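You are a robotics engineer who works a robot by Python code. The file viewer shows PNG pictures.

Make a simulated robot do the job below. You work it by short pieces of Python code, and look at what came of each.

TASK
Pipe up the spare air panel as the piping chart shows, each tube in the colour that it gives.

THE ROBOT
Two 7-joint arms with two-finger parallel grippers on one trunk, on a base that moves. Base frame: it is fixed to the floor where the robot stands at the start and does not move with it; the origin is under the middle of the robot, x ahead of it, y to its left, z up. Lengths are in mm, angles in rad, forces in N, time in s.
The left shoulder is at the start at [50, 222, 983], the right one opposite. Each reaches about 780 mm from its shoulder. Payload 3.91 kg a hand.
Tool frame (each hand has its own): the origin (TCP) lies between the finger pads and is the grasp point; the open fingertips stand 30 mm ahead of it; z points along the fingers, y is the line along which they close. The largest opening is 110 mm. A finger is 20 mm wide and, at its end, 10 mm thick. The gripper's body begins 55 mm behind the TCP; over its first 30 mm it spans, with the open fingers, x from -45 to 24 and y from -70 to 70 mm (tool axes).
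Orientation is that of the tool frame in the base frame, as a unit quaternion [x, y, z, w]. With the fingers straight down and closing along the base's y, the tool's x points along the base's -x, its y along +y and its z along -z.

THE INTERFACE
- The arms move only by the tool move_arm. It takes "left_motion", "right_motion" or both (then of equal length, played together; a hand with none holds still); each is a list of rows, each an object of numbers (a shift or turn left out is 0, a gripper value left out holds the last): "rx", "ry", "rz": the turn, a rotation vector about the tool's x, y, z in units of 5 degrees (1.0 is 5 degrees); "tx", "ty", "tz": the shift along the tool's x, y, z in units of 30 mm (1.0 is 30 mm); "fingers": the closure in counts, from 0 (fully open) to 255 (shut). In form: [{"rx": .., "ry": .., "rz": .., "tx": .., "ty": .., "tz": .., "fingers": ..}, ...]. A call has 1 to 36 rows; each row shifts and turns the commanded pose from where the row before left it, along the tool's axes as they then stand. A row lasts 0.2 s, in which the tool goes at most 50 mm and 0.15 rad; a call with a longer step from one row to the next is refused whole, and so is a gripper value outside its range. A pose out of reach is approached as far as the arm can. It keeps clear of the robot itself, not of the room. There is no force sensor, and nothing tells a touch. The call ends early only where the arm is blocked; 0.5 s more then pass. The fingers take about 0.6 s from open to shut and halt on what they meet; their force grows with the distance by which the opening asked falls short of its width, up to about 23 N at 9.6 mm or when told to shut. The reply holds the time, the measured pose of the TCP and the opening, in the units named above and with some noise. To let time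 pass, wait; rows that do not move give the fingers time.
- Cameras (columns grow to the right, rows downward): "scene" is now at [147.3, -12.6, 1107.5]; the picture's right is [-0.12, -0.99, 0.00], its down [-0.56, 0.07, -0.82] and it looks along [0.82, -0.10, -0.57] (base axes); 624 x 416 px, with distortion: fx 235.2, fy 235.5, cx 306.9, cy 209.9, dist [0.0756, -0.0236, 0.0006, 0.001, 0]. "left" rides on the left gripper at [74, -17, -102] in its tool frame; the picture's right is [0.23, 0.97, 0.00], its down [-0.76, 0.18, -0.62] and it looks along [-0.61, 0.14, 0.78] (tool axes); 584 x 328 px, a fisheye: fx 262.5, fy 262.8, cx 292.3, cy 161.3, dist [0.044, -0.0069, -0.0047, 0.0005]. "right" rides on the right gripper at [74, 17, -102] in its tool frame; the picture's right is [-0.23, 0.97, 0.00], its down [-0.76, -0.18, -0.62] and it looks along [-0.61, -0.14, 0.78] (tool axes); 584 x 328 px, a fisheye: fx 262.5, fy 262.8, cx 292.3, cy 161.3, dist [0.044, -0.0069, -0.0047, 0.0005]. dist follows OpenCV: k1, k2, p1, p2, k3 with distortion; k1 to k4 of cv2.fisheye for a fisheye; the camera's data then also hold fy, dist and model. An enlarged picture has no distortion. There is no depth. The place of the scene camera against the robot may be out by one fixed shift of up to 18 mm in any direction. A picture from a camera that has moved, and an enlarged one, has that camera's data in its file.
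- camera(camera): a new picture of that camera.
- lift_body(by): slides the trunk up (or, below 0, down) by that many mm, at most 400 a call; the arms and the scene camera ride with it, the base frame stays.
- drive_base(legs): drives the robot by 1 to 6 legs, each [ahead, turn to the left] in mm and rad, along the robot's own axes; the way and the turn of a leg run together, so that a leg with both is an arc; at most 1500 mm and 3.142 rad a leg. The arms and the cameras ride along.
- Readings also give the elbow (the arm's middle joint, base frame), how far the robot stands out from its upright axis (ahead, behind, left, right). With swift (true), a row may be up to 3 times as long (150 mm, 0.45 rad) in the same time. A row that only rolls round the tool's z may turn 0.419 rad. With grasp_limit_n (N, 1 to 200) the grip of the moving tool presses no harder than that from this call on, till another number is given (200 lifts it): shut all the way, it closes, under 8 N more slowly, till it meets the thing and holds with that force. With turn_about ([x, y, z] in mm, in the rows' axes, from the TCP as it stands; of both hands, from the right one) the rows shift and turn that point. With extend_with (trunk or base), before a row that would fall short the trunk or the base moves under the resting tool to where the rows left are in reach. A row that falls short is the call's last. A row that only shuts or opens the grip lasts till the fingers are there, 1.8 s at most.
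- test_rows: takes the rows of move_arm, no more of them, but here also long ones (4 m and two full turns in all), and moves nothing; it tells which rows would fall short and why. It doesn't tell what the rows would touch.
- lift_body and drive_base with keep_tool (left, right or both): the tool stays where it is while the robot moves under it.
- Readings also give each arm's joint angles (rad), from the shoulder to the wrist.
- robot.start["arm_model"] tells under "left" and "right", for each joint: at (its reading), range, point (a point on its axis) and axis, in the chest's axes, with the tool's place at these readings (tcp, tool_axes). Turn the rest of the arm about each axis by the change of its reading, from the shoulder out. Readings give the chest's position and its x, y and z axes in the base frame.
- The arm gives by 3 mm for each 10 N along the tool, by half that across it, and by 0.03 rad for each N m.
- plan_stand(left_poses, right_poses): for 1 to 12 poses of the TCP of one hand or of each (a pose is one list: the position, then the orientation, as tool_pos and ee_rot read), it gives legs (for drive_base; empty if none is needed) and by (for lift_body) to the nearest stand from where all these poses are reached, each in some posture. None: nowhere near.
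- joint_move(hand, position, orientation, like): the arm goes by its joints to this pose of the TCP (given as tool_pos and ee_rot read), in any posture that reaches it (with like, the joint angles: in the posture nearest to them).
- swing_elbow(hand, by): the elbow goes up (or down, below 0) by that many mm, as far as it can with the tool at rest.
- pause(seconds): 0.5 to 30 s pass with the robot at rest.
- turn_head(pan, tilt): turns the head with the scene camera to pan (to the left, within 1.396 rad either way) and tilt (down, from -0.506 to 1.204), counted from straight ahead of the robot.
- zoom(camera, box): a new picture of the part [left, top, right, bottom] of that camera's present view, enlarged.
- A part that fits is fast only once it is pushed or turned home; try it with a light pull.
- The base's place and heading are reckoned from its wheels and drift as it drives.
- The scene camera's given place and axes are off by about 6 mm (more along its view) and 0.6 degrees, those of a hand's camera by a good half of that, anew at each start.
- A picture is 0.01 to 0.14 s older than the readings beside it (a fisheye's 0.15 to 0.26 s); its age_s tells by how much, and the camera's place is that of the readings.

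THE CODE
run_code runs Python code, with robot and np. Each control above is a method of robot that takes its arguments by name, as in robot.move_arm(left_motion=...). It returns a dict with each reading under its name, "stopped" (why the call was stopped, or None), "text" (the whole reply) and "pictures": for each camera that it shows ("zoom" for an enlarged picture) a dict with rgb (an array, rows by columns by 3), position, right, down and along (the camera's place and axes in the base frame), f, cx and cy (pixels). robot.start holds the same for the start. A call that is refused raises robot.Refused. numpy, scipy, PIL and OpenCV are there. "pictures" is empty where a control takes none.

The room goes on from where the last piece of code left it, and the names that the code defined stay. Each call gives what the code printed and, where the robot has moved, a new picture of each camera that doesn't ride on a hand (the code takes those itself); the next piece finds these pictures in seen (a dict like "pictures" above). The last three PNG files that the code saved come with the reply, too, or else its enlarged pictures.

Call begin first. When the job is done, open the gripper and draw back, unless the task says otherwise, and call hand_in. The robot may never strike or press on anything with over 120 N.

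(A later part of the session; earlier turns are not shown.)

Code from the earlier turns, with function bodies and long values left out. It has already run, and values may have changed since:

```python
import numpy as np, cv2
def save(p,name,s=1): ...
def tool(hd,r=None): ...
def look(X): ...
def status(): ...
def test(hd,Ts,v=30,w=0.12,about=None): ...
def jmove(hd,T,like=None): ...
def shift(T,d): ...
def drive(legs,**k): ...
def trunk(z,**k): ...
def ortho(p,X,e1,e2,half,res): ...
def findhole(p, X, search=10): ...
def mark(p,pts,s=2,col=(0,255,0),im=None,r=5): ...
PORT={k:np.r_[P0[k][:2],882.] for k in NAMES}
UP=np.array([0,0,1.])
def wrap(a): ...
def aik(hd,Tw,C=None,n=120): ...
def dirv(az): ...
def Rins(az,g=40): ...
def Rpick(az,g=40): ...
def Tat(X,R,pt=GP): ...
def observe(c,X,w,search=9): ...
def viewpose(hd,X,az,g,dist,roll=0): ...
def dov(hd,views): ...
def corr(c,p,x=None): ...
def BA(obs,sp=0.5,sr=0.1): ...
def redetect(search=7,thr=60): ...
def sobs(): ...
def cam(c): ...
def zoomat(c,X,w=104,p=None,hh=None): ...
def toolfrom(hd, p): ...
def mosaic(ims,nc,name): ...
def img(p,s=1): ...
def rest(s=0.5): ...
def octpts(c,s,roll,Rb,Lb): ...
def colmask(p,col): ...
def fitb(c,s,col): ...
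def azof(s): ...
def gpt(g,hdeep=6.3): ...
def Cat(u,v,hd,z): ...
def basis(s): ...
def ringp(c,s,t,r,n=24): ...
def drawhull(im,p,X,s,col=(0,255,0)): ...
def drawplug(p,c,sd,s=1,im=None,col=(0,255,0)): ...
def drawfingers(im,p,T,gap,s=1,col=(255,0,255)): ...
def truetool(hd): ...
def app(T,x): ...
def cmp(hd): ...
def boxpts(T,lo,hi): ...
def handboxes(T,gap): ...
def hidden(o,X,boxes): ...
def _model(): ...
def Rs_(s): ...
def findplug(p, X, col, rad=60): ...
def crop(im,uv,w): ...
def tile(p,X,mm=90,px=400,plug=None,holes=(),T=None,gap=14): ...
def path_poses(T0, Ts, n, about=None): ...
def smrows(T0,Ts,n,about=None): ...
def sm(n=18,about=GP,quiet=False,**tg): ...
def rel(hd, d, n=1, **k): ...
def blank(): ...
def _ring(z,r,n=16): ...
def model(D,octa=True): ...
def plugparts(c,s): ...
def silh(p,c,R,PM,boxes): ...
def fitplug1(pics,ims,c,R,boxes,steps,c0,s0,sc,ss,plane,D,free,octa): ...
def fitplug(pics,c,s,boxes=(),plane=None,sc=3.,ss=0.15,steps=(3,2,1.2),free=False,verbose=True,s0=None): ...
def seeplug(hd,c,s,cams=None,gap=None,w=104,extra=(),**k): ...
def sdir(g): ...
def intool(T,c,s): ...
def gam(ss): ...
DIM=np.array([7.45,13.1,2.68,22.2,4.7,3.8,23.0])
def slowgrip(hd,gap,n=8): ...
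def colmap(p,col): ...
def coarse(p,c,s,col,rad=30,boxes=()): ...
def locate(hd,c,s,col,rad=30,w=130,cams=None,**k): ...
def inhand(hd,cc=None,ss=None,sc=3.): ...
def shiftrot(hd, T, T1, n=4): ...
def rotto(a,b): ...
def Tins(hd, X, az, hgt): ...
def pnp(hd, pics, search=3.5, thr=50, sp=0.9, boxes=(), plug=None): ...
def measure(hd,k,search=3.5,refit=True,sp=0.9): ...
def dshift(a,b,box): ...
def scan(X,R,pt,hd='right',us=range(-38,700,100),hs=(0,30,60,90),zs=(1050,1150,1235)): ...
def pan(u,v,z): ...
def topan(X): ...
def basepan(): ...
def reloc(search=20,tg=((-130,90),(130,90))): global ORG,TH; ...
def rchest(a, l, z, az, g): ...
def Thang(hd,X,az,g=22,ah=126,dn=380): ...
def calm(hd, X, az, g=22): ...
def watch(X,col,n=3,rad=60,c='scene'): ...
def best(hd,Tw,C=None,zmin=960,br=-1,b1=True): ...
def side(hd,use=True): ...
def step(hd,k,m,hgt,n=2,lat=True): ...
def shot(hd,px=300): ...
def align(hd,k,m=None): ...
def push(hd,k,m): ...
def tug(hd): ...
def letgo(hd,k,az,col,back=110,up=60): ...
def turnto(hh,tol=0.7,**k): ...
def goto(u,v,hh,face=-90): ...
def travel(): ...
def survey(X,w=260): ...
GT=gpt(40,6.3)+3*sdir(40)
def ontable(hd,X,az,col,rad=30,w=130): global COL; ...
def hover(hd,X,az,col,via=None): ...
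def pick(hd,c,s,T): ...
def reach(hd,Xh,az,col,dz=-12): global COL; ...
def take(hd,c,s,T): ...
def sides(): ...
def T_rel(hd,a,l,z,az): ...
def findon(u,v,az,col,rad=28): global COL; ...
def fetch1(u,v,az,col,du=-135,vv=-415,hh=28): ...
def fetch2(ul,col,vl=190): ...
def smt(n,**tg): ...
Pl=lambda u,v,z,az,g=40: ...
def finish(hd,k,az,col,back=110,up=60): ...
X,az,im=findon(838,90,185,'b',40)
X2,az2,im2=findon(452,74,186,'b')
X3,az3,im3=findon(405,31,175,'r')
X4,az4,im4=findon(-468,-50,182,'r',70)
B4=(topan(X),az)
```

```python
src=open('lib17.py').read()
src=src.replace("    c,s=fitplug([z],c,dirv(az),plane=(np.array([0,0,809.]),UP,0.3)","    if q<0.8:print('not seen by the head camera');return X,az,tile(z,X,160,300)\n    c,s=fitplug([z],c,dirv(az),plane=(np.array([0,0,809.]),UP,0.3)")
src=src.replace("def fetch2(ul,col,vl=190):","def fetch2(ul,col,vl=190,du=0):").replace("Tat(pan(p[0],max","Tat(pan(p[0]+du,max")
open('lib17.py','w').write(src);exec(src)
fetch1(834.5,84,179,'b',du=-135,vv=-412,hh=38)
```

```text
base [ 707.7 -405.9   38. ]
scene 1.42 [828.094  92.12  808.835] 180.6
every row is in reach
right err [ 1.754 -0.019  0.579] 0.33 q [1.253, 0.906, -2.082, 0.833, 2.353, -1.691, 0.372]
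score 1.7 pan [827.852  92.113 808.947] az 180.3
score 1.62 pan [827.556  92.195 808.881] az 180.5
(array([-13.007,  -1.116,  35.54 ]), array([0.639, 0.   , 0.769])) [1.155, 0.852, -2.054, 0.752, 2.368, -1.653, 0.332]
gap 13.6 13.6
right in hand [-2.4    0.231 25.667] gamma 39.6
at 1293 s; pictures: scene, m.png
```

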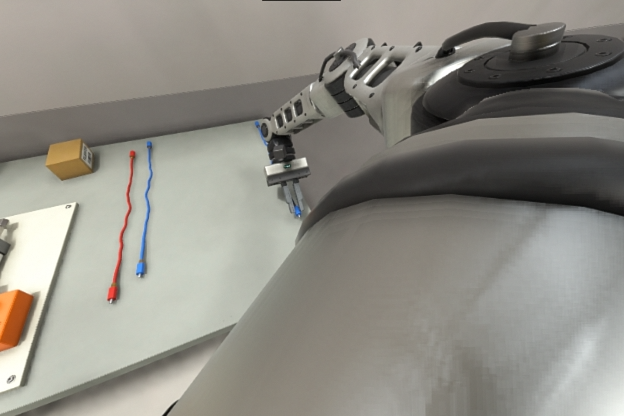

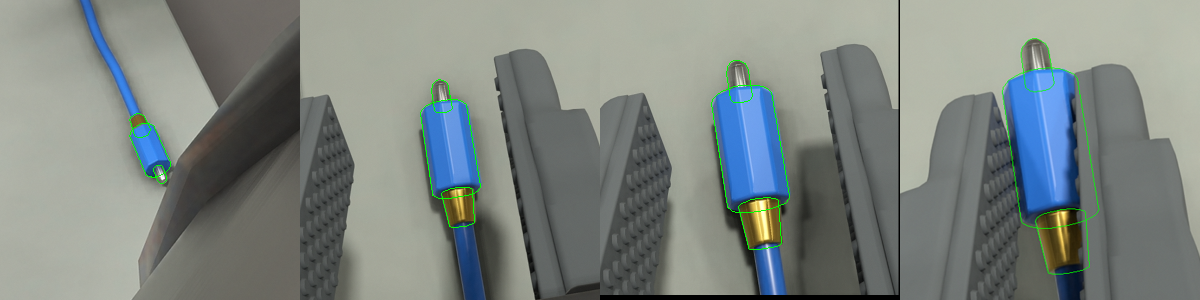

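```python
rel('right',dirv(180)*30+UP*30,4);o=fetch2(750,'b',du=-50)
```

```text
[[-4.79  -4.565 -3.866  1.299]
 [-4.79  -4.565 -3.866  1.299]]
coarse [-4.799 -3.764  0.587] [3.0, 3.0] [1.71, 1.3]
plug [ 560.397 -804.92   929.906] [-0.003  0.007 -1.   ] inl 0.66 
 in tool [-70.499  -4.088  80.609] gamma 40.6 side -0.1
coarse [-0.493  0.31  -1.348] 0 [1.69]
plug [ 559.477 -803.43   930.242] [ 0.001  0.002 -1.   ] inl 0.89 
 in tool [-2.671 -1.214 24.298] gamma 39.5 side 0.4
at 1341 s; pictures: scene, m.png
```

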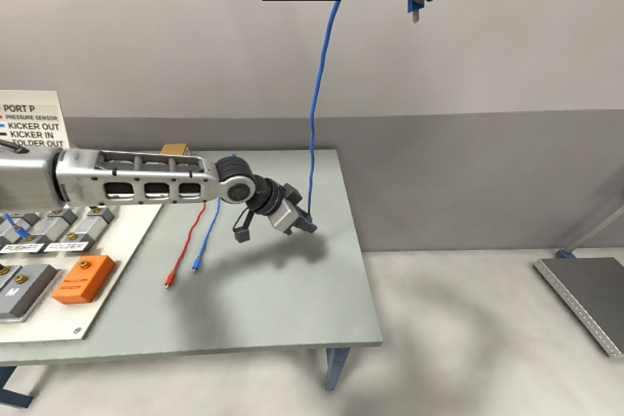

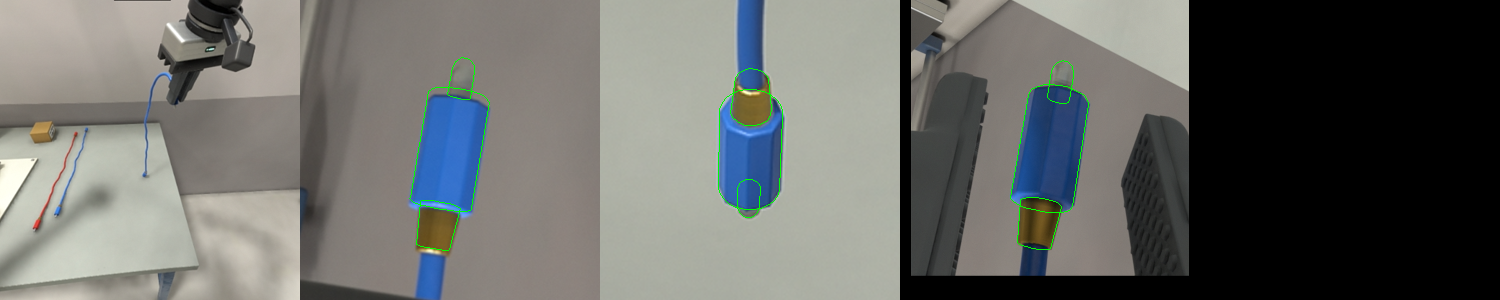

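```python
ims=[take('left',*o)]+sides();mosaic(ims,5,'a.png')
goto(-5,-412,0);reloc();look(pan(0,100,950))
print(best('right',Tins('right',PORT['3A'],8,-15)),best('left',Tins('left',PORT['SI'],-65,-15)))
smt(18,right=Tins('right',pan(20,-60,864),75,190),left=Tins('left',pan(-200,0,864),-72,270)) and \
smt(24,right=[Tins('right',pan(0,-65,864),60,100),Tins('right',pan(5,-65,864),40,55),Tins('right',pan(22,-50,864),8,30)],left=Tins('left',pan(-190,0,864),-70,200))
rest(1);status();save(cam('right'),'r.png')
```

```text
gap 13.9
left in hand [-3.013  0.511 27.529] gamma 40.9
left two views [-2.345  0.37  25.996] 39.7 own [-3.013  0.511 27.529] 40.9
right two views [-3.249 -0.154 26.965] 41.0 own [-2.4    0.231 25.667] 39.6
base [  -6.4 -406.6    2.2]
reloc [-7.907 11.255  0.03 ] n 9 inl 9
reloc [ 0.024 -0.013 -0.   ] n 10 inl 9
base [  -7.9 -397.7    0.4]
(array([ 1.236,  0.355, -2.062,  2.058,  0.266, -1.428,  1.935]), 0.46, array([ 417.217, -354.287, 1141.064])) (array([ 0.991,  0.387, -0.983,  0.74 ,  1.595, -1.01 , -1.13 ]), 0.71, array([ 424.838,  274.345, 1098.344]))
right err [-0.22  -0.091  0.348] 0.31 q [1.454, 0.93, -1.468, 2.367, 1.419, -0.916, 0.166]
left err [ 1.01   0.425 -0.974] 0.26 q [1.714, 1.321, -1.452, 2.066, 2.066, -1.166, -0.534]
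right err [-0.098 -0.291 -2.152] 0.42 q [0.796, 0.45, -1.595, 2.265, 0.073, -1.721, 1.506]
left err [-0.261 -1.347  0.426] 0.23 q [1.625, 1.33, -1.602, 2.133, 1.916, -0.963, -0.527]
left [ 522.2  150.8 1104.8] z [ 0.186 -0.61  -0.77 ] x [-0.22   0.738 -0.638] gap 13.8 q [1.627, 1.33, -1.602, 2.133, 1.916, -0.965, -0.527] el [283.0, 469.1, 1245.5]
right [445.9 -78.2 936.7] z [ 0.652  0.061 -0.756] x [-0.753 -0.067 -0.655] gap 13.7 q [0.796, 0.45, -1.595, 2.267, 0.075, -1.719, 1.506] el [346.6, -377.6, 1044.6]
base [120.3, -27.6, -0.048] chest [115.9, -28.5, 1242.0] trunk [-485.0, -3.0] clock 1378.0
at 1378 s; pictures: scene, a.png, r.png
```

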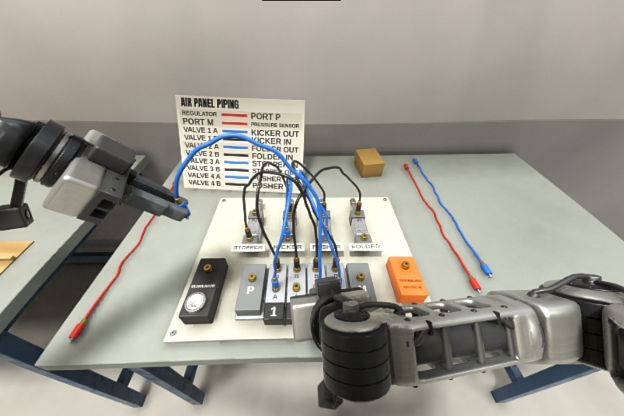

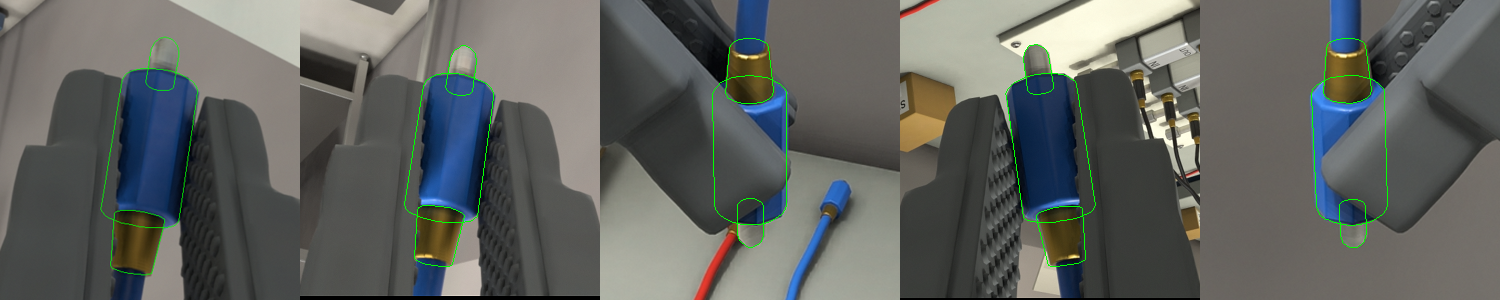

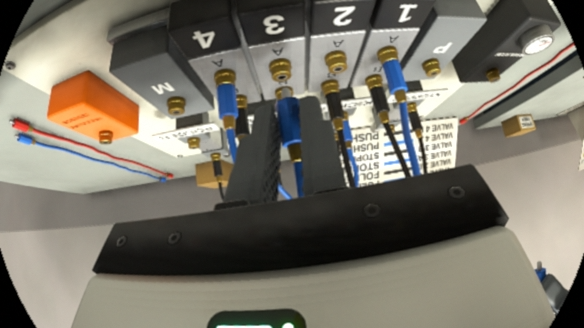

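```python
smt(10,right=Tins('right',PORT['3A'],8,18));rest(1)
finish('right','3A',8,'b',back=30,up=15)
```

```text
right err [0.519 1.003 1.192] 0.27 q [0.815, 0.469, -1.546, 2.138, 0.119, -1.585, 1.463]
 in hand moved [0.277 0.256 0.2  ] dgamma 0.1
 pnp ['3A', '2A', '3A'] [-0.256 -0.708 -0.587] [-0.006  0.044 -0.037] rms 0.4
 tip-port [0.297 0.368 9.154] tilt [0.289 0.072] target seen True
 in hand moved [0.039 0.022 0.026] dgamma 0.3
 pnp ['3A', '2A', '3A'] [ 0.161  0.268 -0.408] [ 0.023  0.023 -0.004] rms 0.34
 tip-port [ 0.303 -0.85   5.083] tilt [ 0.284 -0.025] target seen True
 in hand moved [-0.019 -0.073 -0.021] dgamma 0.3
 pnp ['3A', '2A', '3A'] [0.339 0.741 0.171] [ 0.029 -0.019  0.021] rms 0.33
 tip-port [0.745 0.227 5.005] tilt [0.333 0.048] target seen True
 in hand moved [ 0.043 -0.008  0.024] dgamma 1.2
 pnp ['3A', '2A', '3A'] [-0.016  0.452 -0.299] [0.02 0.02 0.01] rms 0.26
 tip-port [-0.346  0.169  5.844] tilt [0.235 0.041] target seen True
  cmd 5 depth 1.2
  wiggled, depth 2.8
  cmd 9 depth 3.0
  wiggled, depth 3.2
  cmd 12 depth 6.8
  cmd 15 depth 7.5
  cmd 18 depth 7.7
  pull moved 0.5
at 1404 s; pictures: scene, m.png
```

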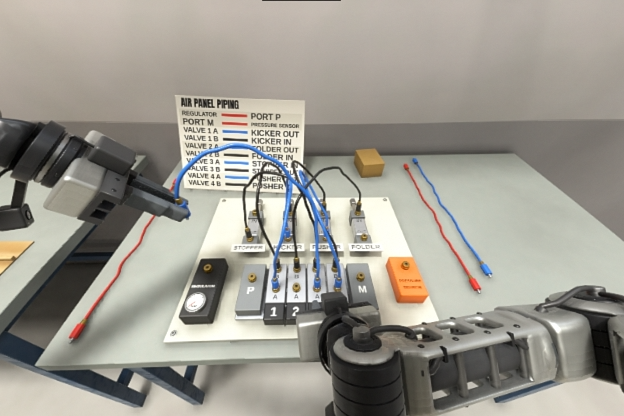

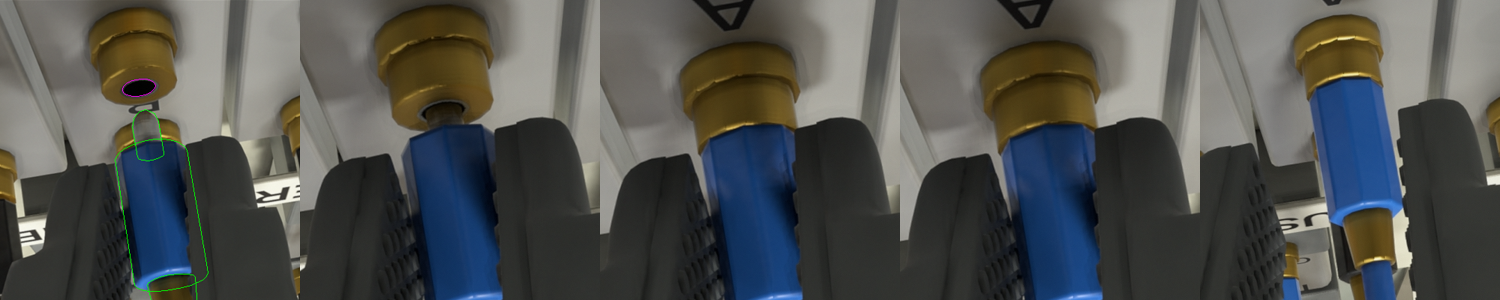

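```python
smt(16,right=[Pl(10,-70,950,35),Pl(20,-70,990,72)]) and smt(20,right=[Pl(200,-70,1020,85),Pl(290,0,1100,70)])
smt(18,left=Tins('left',pan(-215,120,864),-68,150));rest(1);ims=[img(zoomat('scene',pan(-50,100,950),240))]
smt(22,left=[Tins('left',pan(-195,215,864),-66,110),Tins('left',PORT['SI'],-66,45)]);rest(1);ims.append(img(zoomat('scene',pan(-50,100,950),240)));mosaic(ims,2,'m.png')
```

```text
right err [-1.256 -0.976  1.067] 0.42 q [1.335, 0.901, -1.705, 2.353, 1.033, -0.77, 0.326]
right err [-1.081 -0.019 -0.533] 0.08 q [1.538, 1.545, -1.463, 1.929, 2.136, -1.183, -0.922]
left err [2.137 0.123 1.226] 0.43 q [1.47, 1.051, -1.569, 1.602, 2.007, -0.96, -0.81]
left err [ 0.035  1.737 -0.591] 0.33 q [1.297, 0.529, -1.566, 0.906, 2.084, -0.883, -1.065]
at 1422 s; pictures: scene, m.png
```

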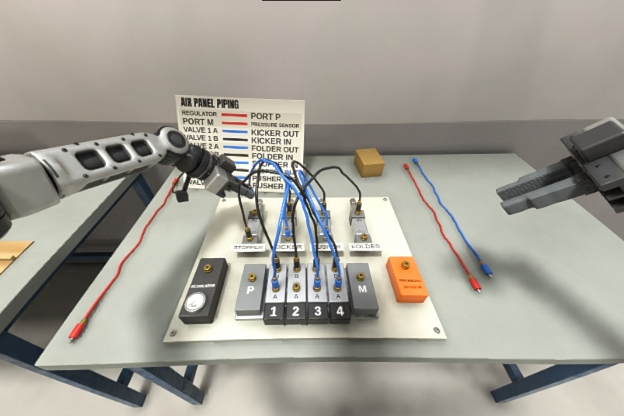

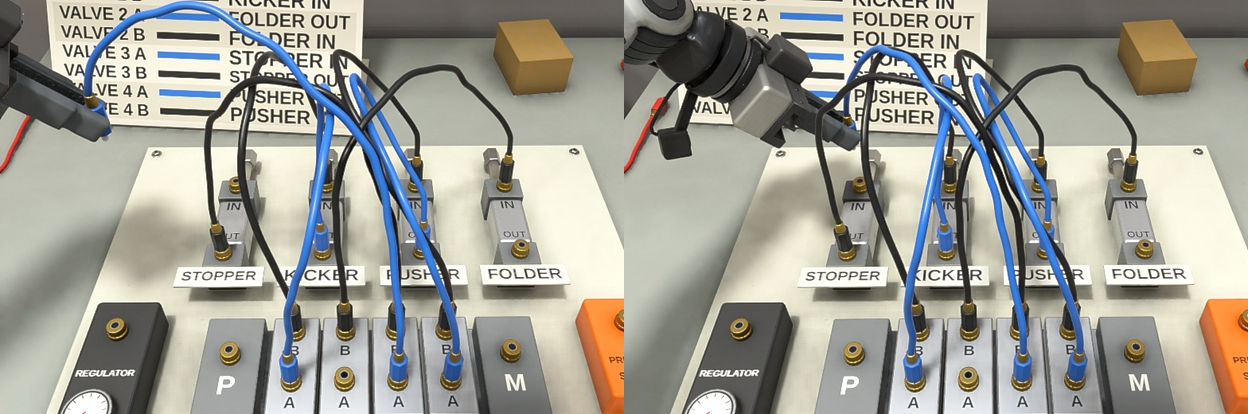

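```python
smt(8,left=Tins('left',PORT['SI'],-66,20));rest(1)
finish('left','SI',-66,'b',back=110,up=50)
```

```text
left err [-0.565 -1.563  0.509] 0.31 q [1.246, 0.497, -1.546, 0.843, 2.079, -0.871, -1.117]
 in hand moved [ 0.054 -0.304  0.073] dgamma 0.8
 pnp ['SI', 'SI'] [-0.699 -0.021 -0.322] [ 0.018  0.027 -0.025] rms 0.34
 tip-port [-0.686  1.525 10.139] tilt [ 0.076 -0.246] target seen True
 in hand moved [-0.024  0.018 -0.016] dgamma 0.3
 pnp ['SI', 'SI'] [ 0.1    0.816 -0.717] [0.06  0.02  0.019] rms 0.48
 tip-port [-0.156 -0.602  5.542] tilt [ 0.076 -0.186] target seen True
 in hand moved [ 0.003 -0.011  0.003] dgamma 0.3
 pnp ['SI', 'SI'] [-0.237  0.781 -0.86 ] [0.067 0.032 0.006] rms 0.54
 tip-port [ 0.29  -0.422  4.983] tilt [ 0.028 -0.115] target seen True
 in hand moved [-0.003  0.003 -0.002] dgamma 0.4
 pnp ['SI', 'SI'] [ 0.421  0.857 -0.598] [0.054 0.009 0.031] rms 0.47
 tip-port [0.292 1.044 6.19 ] tilt [-0.008 -0.153] target seen True
 in hand moved [ 0.002  0.013 -0.   ] dgamma 0.3
 pnp ['SI', 'SI'] [-0.111  0.466 -0.495] [0.039 0.018 0.005] rms 0.31
 tip-port [ 0.673 -1.765  4.747] tilt [ 0.126 -0.107] target seen True
NOT ALIGNED
at 1432 s; pictures: scene, m.png
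```

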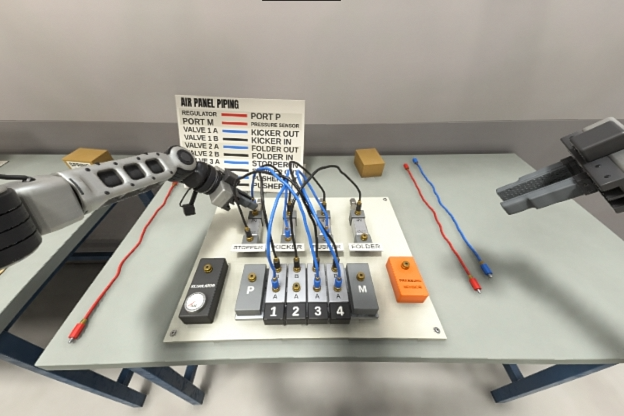

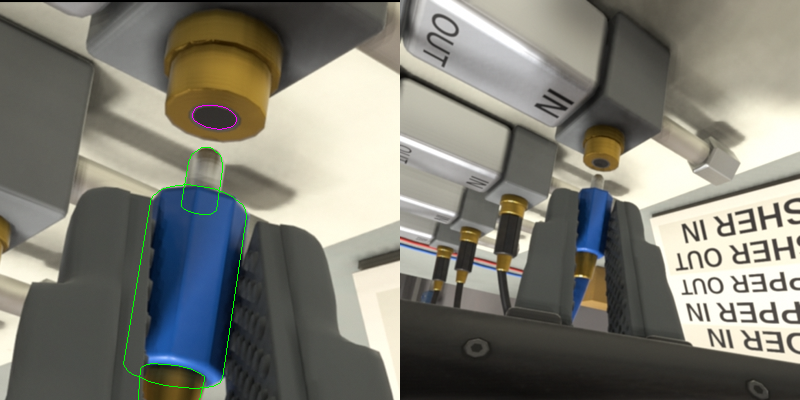

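```python
def align(hd,k,m=None):
    m=m or measure(hd,k)
    for i in range(5):
        if i and np.linalg.norm(m['e'][:2])<0.6 and abs(m['e'][2]-5.5)<1.5:break
        g=0.85 if i==0 else 0.5
        rel(hd,np.r_[-m['e'][:2]*g,(5.5-m['e'][2])*(1 if i==0 else 0.5)],2);rest();m=measure(hd,k)
    return m
finish('left','SI',-66,'b',back=110,up=50)
```

```text
in hand moved [-0.001  0.    -0.001] dgamma 0.4
 pnp ['SI', 'SI'] [ 0.223  0.62  -0.443] [0.04  0.009 0.019] rms 0.36
 tip-port [ 0.585 -1.514  8.21 ] tilt [0.127 0.258] target seen True
 in hand moved [0.009 0.035 0.001] dgamma 0.4
 pnp ['SI', 'SI'] [-0.52   0.29  -0.528] [ 0.037  0.029 -0.013] rms 0.35
 tip-port [-1.192  0.83   6.494] tilt [-0.01   0.425] target seen True
 in hand moved [-0.008 -0.012 -0.003] dgamma 0.3
 pnp ['SI', 'SI'] [-0.525  0.303 -0.542] [ 0.038  0.029 -0.013] rms 0.36
 tip-port [-1.095  0.836  6.597] tilt [0.001 0.427] target seen True
 in hand moved [0.003 0.004 0.001] dgamma 0.3
 pnp ['SI', 'SI'] [-0.069  0.64  -0.629] [0.051 0.021 0.01 ] rms 0.4
 tip-port [0.212 0.109 5.551] tilt [0.075 0.309] target seen True
  cmd 5 depth 3.2
  cmd 9 depth 5.4
  cmd 12 depth 5.5
  cmd 15 depth 10.5
  cmd 18 depth 10.6
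  pull moved 0.3
at 1451 s; pictures: scene, m.png
```

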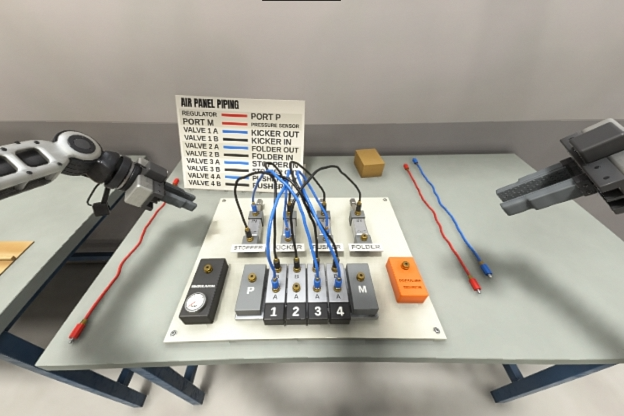

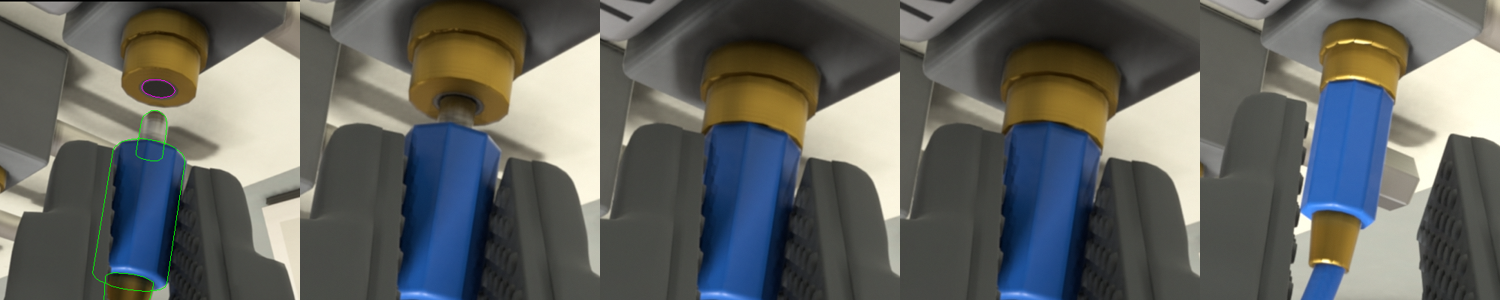

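```python
smt(20,left=[shift(tool('left'),UP*200+dirv(90)*40+dirv(180)*60),rchest(400,250,1260,-50,40)],right=rchest(400,-250,1260,50,40))
print([(hh,(best('right',Tat(pan(452,68,809),Rpick(180),GT),Cat(390,-408,hh,1236),b1=False,zmin=930) or [0,0])[1]) for hh in(32,38,44)])
fetch1(452,68,180,'b',du=-62,vv=-412,hh=38)
```

```text
left err [-1.321 -0.152 -0.029] 0.43 q [1.881, 1.384, -1.255, 2.012, 2.014, -1.408, -0.119]
right err [ 0.672 -0.446 -1.929] 0.48 q [1.939, 1.374, -1.314, 2.026, 2.011, -1.389, -0.103]
[(32, 0.37), (38, 0.43), (44, 0.48)]
base [ 391.3 -412.    37.4]
scene 1.46 [457.608  69.274 808.845] 178.9
every row is in reach
right err [-2.018  0.96   2.289] 0.41 q [1.138, 0.855, -1.772, 0.853, 2.199, -1.719, 0.541]
score 1.51 pan [456.514  68.874 808.696] az 178.9
score 1.52 pan [457.689  70.144 809.116] az 179.0
(array([-13.834,  -0.553,  34.643]), array([ 0.637, -0.001,  0.771])) [1.087, 0.803, -1.815, 0.799, 2.238, -1.665, 0.497]
gap 13.4 13.4
right in hand [-2.852  0.12  27.208] gamma 39.6
at 1487 s; pictures: scene, m.png
```

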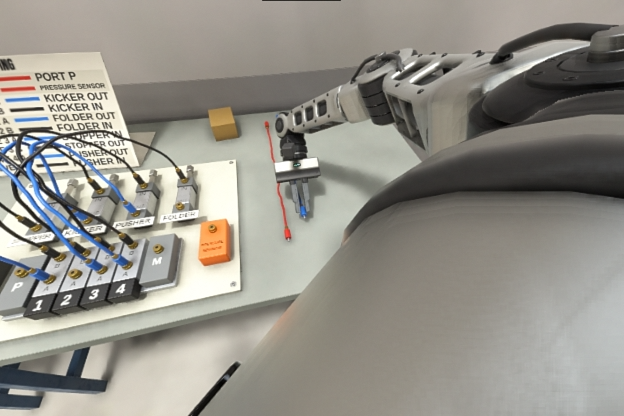

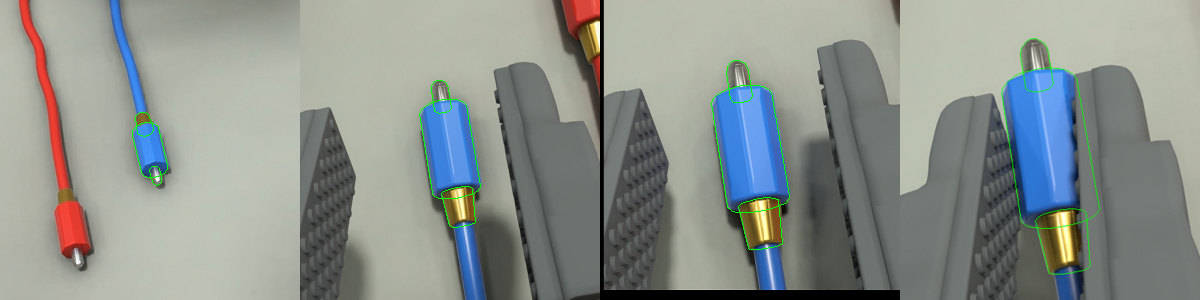

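```python
src=open('lib17.py').read().replace("Xh=pan(basepan()[0]+15,100,940)","Xh=pan(max(basepan()[0]+15,445),100,940)")
open('lib17.py','w').write(src);exec(src)
rel('right',dirv(180)*20+UP*30,4);o=fetch2(520,'b',du=40)
```

```text
[[-11.711  -8.595  -9.315   1.261]
 [-11.711  -8.595  -9.315   1.261]]
coarse [ -2.26   -9.842 -15.996] [2.7, 2.7] [1.56, 1.26]
plug [ 592.479 -518.307  915.821] [-0.001  0.018 -1.   ] inl 0.63 
 in tool [-67.164  -5.109  97.537] gamma 41.1 side 0.1
coarse [-0.34   0.407 -1.335] 0 [1.69]
plug [ 591.452 -516.635  916.826] [ 0.008 -0.005 -1.   ] inl 0.91 
 in tool [-2.043  0.616 25.233] gamma 38.5 side 0.2
at 1534 s; pictures: scene, m.png
```

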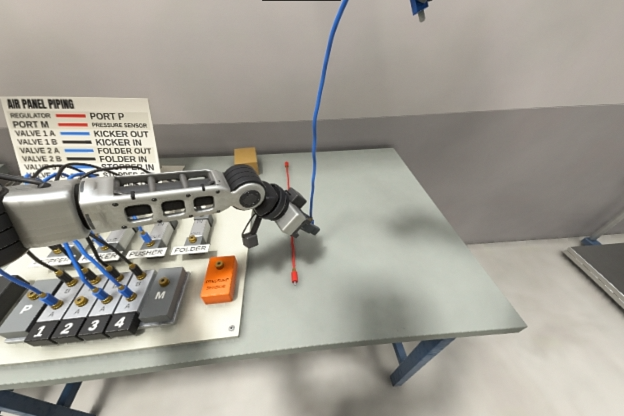

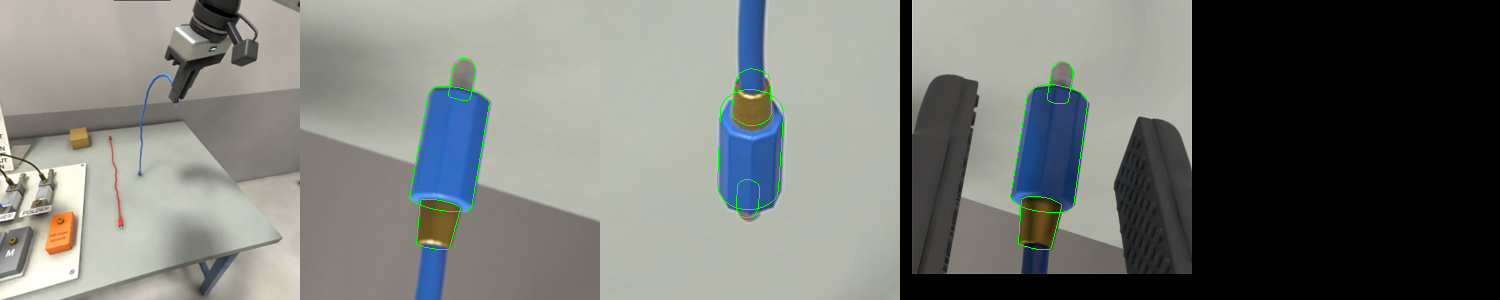

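```python
ims=[take('left',*o)]+sides();mosaic(ims,5,'a.png')
goto(-35,-414,0);reloc();look(pan(30,100,950))
print(best('left',Tins('left',PORT['2A'],-5,-15)),best('right',Tins('right',PORT['FO'],70,-15)))
smt(18,left=Tins('left',pan(-20,-62,864),-75,200),right=Tins('right',pan(200,0,864),72,280)) and \
smt(24,left=[Tins('left',pan(0,-68,864),-60,100),Tins('left',pan(-5,-68,864),-40,55),Tins('left',pan(-22,-50,864),-5,30)],right=Tins('right',pan(190,0,864),70,200))
rest(1);status();save(cam('left'),'r.png')
```

```text
gap 13.6
left in hand [-2.633  0.44  26.44 ] gamma 39.2
left two views [-2.366  0.366 25.823] 38.5 own [-2.633  0.44  26.44 ] 39.2
right two views [-1.094  0.158 28.489] 53.9 own [-2.852  0.12  27.208] 39.6
base [ -27.3 -404.    -1.9]
reloc [ 2.568 -3.666 -0.006] n 7 inl 7
reloc [ 0.    -0.001  0.   ] n 7 inl 7
base [ -28.4 -406.9   -1.6]
(array([ 1.298,  0.219, -2.029,  1.964,  0.45 , -1.454,  1.988]), 0.54, array([ 467.365,  233.575, 1145.826])) (array([ 0.692,  0.688, -0.824,  1.168,  1.866, -0.991, -1.333]), 1.0, array([ 290.921, -422.55 , 1058.312]))
left err [ 0.54   0.433 -1.221] 0.25 q [1.569, 0.77, -1.499, 2.307, 1.426, -0.979, 0.312]
right err [ 1.118 -0.017 -0.95 ] 0.31 q [1.295, 1.426, -1.073, 1.96, 2.285, -1.108, -0.836]
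left err [-0.012  0.903  0.179] 0.48 q [0.963, 0.298, -1.667, 2.154, 0.267, -1.775, 1.684]
right err [0.971 1.375 0.45 ] 0.55 q [1.121, 1.443, -1.157, 2.016, 2.218, -0.899, -0.951]
left [453.3 -34.9 934.9] z [ 0.612 -0.1   -0.785] x [-0.776  0.119 -0.62 ] gap 13.6 q [0.963, 0.298, -1.667, 2.154, 0.267, -1.775, 1.684] el [428.1, 258.7, 1067.3]
right [ 497.5 -274.1 1101.8] z [ 0.317  0.737 -0.597] x [-0.237 -0.548 -0.802] gap 13.2 q [1.121, 1.443, -1.157, 2.016, 2.218, -0.899, -0.951] el [172.7, -527.7, 1219.0]
base [115.1, -7.9, -0.089] chest [114.2, -4.5, 1235.6] trunk [-477.0, 6.0] clock 1567.2
at 1567 s; pictures: scene, a.png, r.png
```

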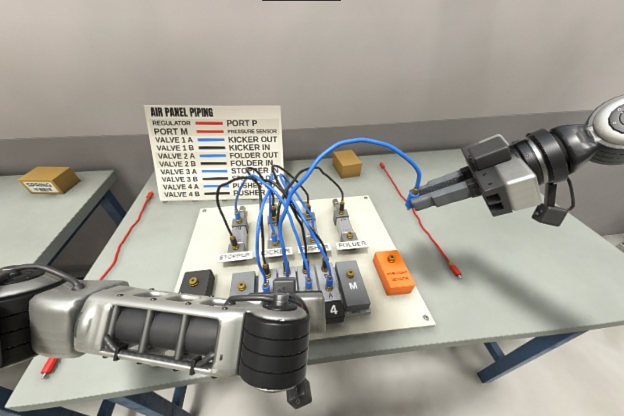

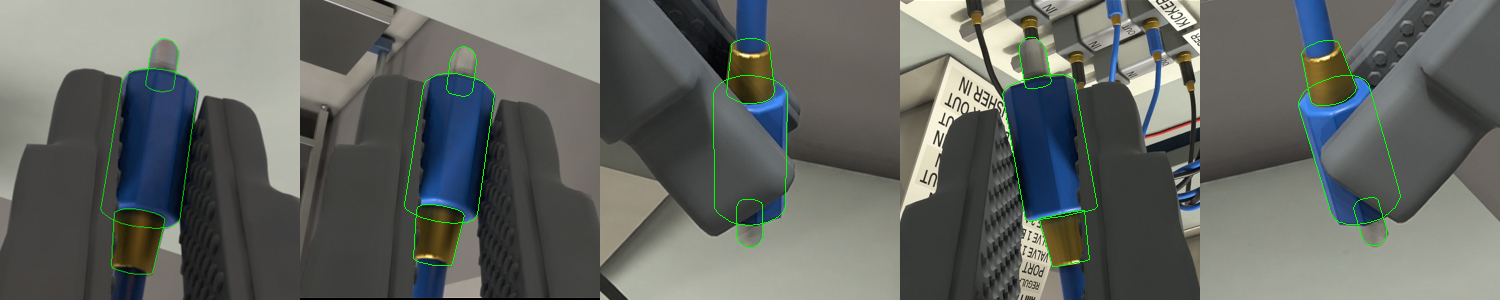

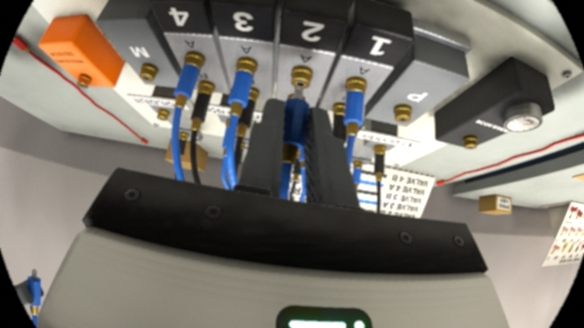

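```python
smt(10,left=Tins('left',PORT['2A'],-5,18));rest(1)
finish('left','2A',-5,'b',back=30,up=15)
```

```text
left err [-1.958 -0.     0.355] 0.47 q [0.997, 0.319, -1.648, 2.032, 0.293, -1.651, 1.634]
 in hand moved [ 0.145 -0.021  0.09 ] dgamma 0.7
 pnp ['2A', 'P', '2A'] [-0.166 -1.285 -0.641] [-0.026  0.045 -0.076] rms 0.56
 tip-port [-2.26  -0.289  8.921] tilt [-0.15  0.3 ] target seen True
 in hand moved [-0.021 -0.012 -0.011] dgamma 0.4
 pnp ['2A', 'P', '2A'] [-0.668 -0.849 -0.802] [ 0.046  0.048 -0.081] rms 0.67
 tip-port [-0.555  0.492  4.789] tilt [-0.23   0.223] target seen True
 in hand moved [0.043 0.031 0.021] dgamma 1.0
 pnp ['2A', 'P', '2A'] [-0.633 -0.799 -0.812] [ 0.045  0.048 -0.08 ] rms 0.65
 tip-port [-0.528  0.45   4.851] tilt [-0.224  0.215] target seen True
 in hand moved [ 0.068 -0.025  0.044] dgamma 2.0
 pnp ['2A', 'P', '2A'] [-0.054 -0.752 -0.568] [ 0.024  0.026 -0.078] rms 0.48
 tip-port [0.109 0.278 4.888] tilt [-0.153  0.211] target seen True
  cmd 5 depth 3.2
  cmd 9 depth 4.8
  cmd 12 depth 5.8
  cmd 15 depth 9.6
  pull moved -0.2
at 1587 s; pictures: scene, m.png
```

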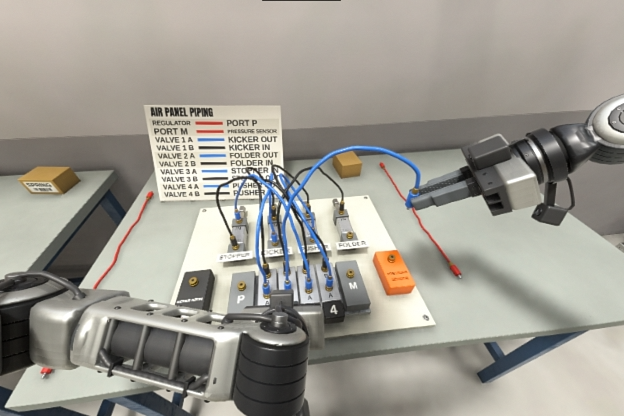

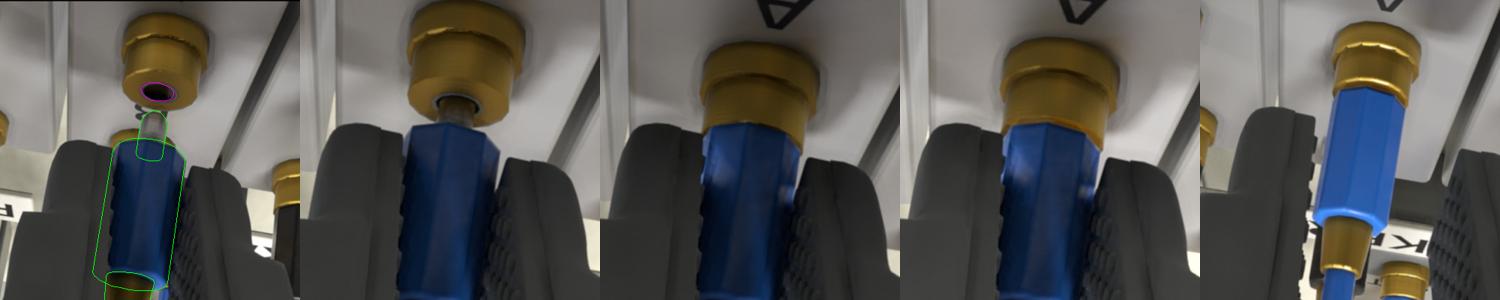

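```python
smt(16,left=[Pl(-10,-70,950,-35),Pl(-20,-70,990,-72)]) and smt(20,left=[Pl(-200,-70,1020,-85),Pl(-330,20,1050,-70)])
ims=side('right')
print(best('right',Tins('right',PORT['FO'],65,-15),Cat(*basepan(),1010),zmin=880))
smt(20,right=[Tins('right',pan(215,90,864),68,90),Tins('right',PORT['FO'],65,35)])
trunk(1010,keep_tool='both');status()
smt(8,right=Tins('right',PORT['FO'],65,9));look(PORT['FO']);rest(1)
m=measure('right','FO');zs=zoomat('scene',PORT['FO']+UP*10,104)
mosaic(ims+[m['im'],tile(zs,PORT['FO']+UP*15,70,400,(m['c'],m['s']),[PORT['FO']])],4,'m.png')
```

```text
left err [-0.808  0.319 -2.533] 0.52 q [1.456, 0.766, -1.798, 2.316, 0.967, -0.757, 0.522]
left err [-2.241  0.502 -2.533] 0.5 q [1.6, 1.491, -1.677, 1.827, 2.136, -1.077, -1.035]
right two views [-1.694 -0.046 29.318] 53.8 own [-1.094  0.158 28.489] 53.9
(array([ 1.09 ,  0.95 , -0.923,  1.602,  1.877, -1.062, -0.717]), 0.91, array([ 294.366, -480.722,  934.665]))
right err [0.287 1.338 1.323] 0.15 q [0.929, 0.883, -1.22, 1.372, 2.089, -0.745, -1.187]
trunk None [114.3, -5.1, 1011.3]
left [ 556.7  284.5 1070. ] z [ 0.176 -0.613 -0.77 ] x [-0.211  0.741 -0.638] gap 21.7 q [2.018, 1.299, -1.424, 1.587, 2.225, -1.635, -0.695] el [296.2, 480.5, 1059.3]
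right [ 629.6 -245.   936.4] z [ 0.386  0.708 -0.591] x [-0.282 -0.519 -0.807] gap 13.2 q [1.403, 1.004, -1.211, 1.58, 2.051, -1.028, -0.712] el [296.0, -487.7, 987.3]
base [115.1, -7.9, -0.089] chest [114.3, -5.1, 1011.3] trunk [-251.0, 231.0] clock 1604.8
right err [-1.413 -0.162 -1.577] 0.07 q [1.346, 1.005, -1.215, 1.587, 2.04, -0.986, -0.747]
 in hand moved [0.029 0.014 0.019] dgamma 0.4
 pnp ['FO', 'FO'] [-0.493 -0.064 -0.581] [-0.035  0.031  0.016] rms 0.36
 tip-port [ 1.101 -1.439 10.474] tilt [-0.095 -0.183] target seen True
at 1609 s; pictures: scene, m.png
```

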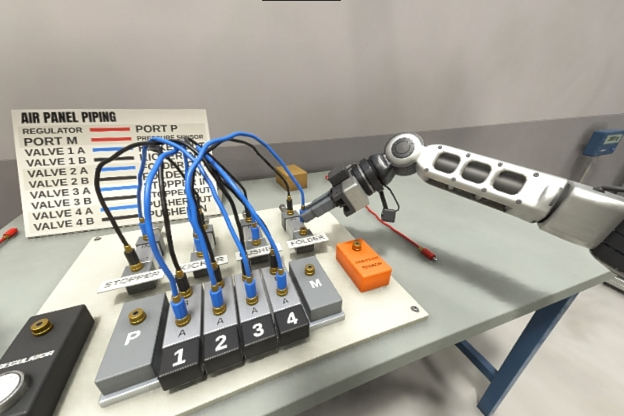

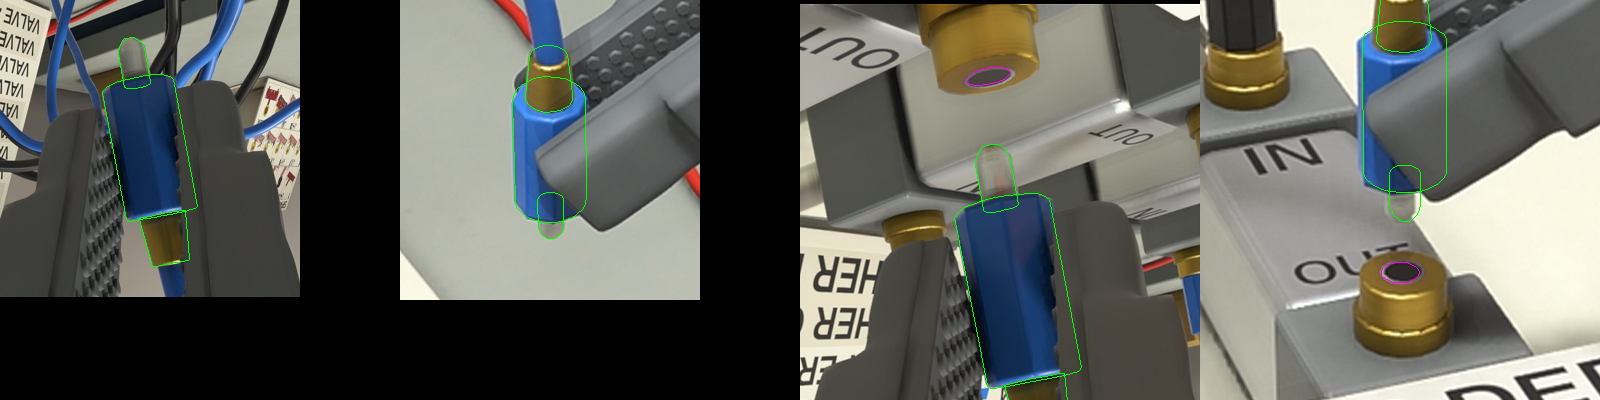

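```python
finish('right','FO',65,'b',back=110,up=70)
```

```text
in hand moved [-0.009  0.014 -0.003] dgamma 0.3
 pnp ['FO', 'FO'] [-0.01  -0.501 -0.739] [-0.049  0.03  -0.012] rms 0.43
 tip-port [ 0.874 -0.327  8.868] tilt [-0.036 -0.251] target seen True
 in hand moved [0.012 0.018 0.009] dgamma 0.3
 pnp ['FO'] [ 0.549 -0.431 -0.059] [-0.009 -0.005 -0.03 ] rms 0.3
 tip-port [-0.882 -0.775  6.153] tilt [-0.06  -0.085] target seen True
 in hand moved [-0.012  0.005 -0.006] dgamma 0.2
 pnp [] [0. 0. 0.] [0. 0. 0.] rms 0.0
 tip-port [ 0.443 -0.859  6.035] tilt [ 0.016 -0.042] target seen False
 in hand moved [-0.017 -0.006 -0.01 ] dgamma 0.2
 pnp [] [0. 0. 0.] [0. 0. 0.] rms 0.0
 tip-port [-1.123  0.674  4.877] tilt [-0.056 -0.12 ] target seen False
 in hand moved [-0.004  0.006 -0.001] dgamma 0.3
 pnp [] [0. 0. 0.] [0. 0. 0.] rms 0.0
 tip-port [-0.954  0.65   5.06 ] tilt [ 0.017 -0.18 ] target seen False
 in hand moved [-0.004  0.011 -0.001] dgamma 0.1
 pnp [] [0. 0. 0.] [0. 0. 0.] rms 0.0
 tip-port [-0.951  0.545  4.949] tilt [ 0.009 -0.181] target seen False
NOT ALIGNED
at 1617 s; pictures: scene, m.png
```

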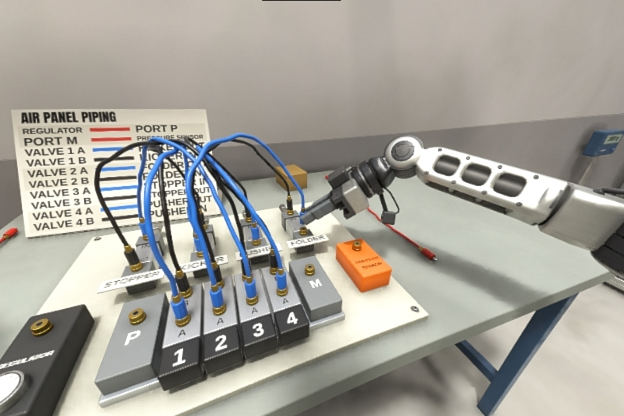

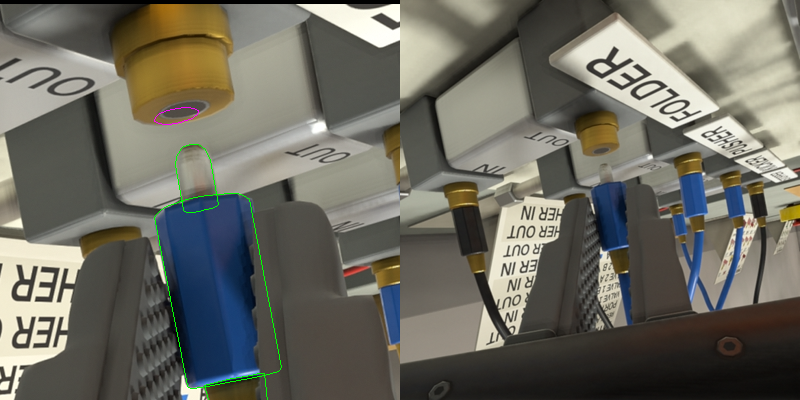

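```python
src=open('lib13.py').read().replace("<0.26:continue","<0.19:continue");open('lib13.py','w').write(src);_al=align;exec(src);align=_al
def rel2(hd,k):
    m=measure(hd,k);zs=zoomat('scene',PORT[k]+UP*10,104);f=findhole(zs,PORT[k],4);zs['position']=zs['position']-(f[2]-PORT[k])
    c,s=fitplug([m['z'],zs],m['c'],m['s'],handboxes(m['T'],14),ss=0.02,steps=(1.5,),verbose=False)
    e=c+s*DIM[3]-PORT[k];print('two views tip-port',e);m['e']=e
    m['im2']=tile(zs,PORT[k]+UP*10,50,400,(c,s),[PORT[k]]);return m
for i in range(3):
    m=rel2('right','FO')
    if np.linalg.norm(m['e'][:2])<0.6:break
    rel('right',np.r_[-m['e'][:2]*0.9,0.5*(5.5-m['e'][2])],2);rest()
mosaic([m['im'],m['im2']],2,'m.png')
```

```text
in hand moved [ 0.013 -0.008  0.006] dgamma 0.3
 pnp [] [0. 0. 0.] [0. 0. 0.] rms 0.0
 tip-port [-0.945  0.539  4.935] tilt [ 0.009 -0.181] target seen False
two views tip-port [-1.22   0.299  4.95 ]
 in hand moved [-0.012  0.004 -0.006] dgamma 0.3
 pnp [] [0. 0. 0.] [0. 0. 0.] rms 0.0
 tip-port [ 0.445 -0.897  6.16 ] tilt [ 0.064 -0.122] target seen False
two views tip-port [ 0.626 -0.449  5.941]
 in hand moved [0.008 0.002 0.005] dgamma 0.4
 pnp [] [0. 0. 0.] [0. 0. 0.] rms 0.0
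 tip-port [ 0.054 -0.506  5.749] tilt [ 0.067 -0.124] target seen False
two views tip-port [ 0.148 -0.2    5.573]
at 1619 s; pictures: scene, m.png
```

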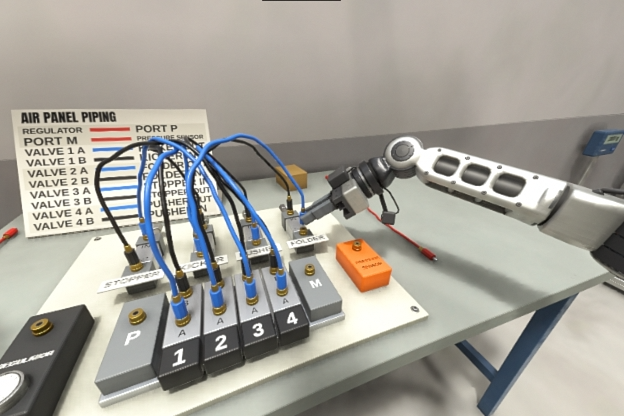

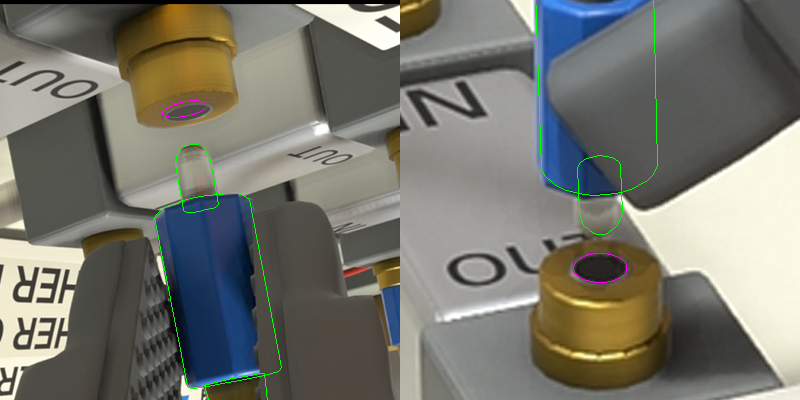

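```python
ims,ok=push('right','FO',m)
if ok: ims.append(tug('right'));ims.append(letgo('right','FO',65,'b',110,70))
mosaic(ims,5,'m.png')
```

```text
cmd 5 depth 3.0
  wiggled, depth 3.1
  cmd 9 depth 3.2
  cmd 12 depth 5.8
  cmd 15 depth 5.5
  cmd 18 depth 8.6
  pull moved -0.4
at 1634 s; pictures: scene, m.png
```

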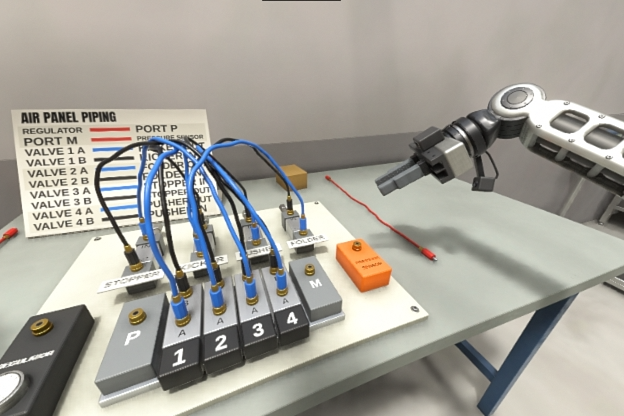

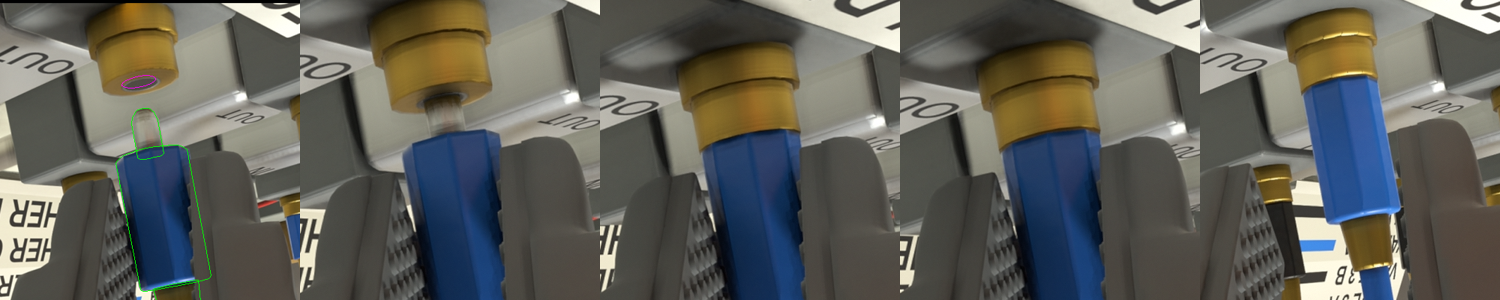

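```python
look(pan(0,20,870));p=cam('scene')
a=zoomat('scene',pan(-45,5,872),104,p);b=zoomat('scene',pan(45,5,872),104,p)
img(a,2).save('a.png');img(b,2).save('b.png')
```

```text
at 1635 s; pictures: scene, a.png, b.png
```

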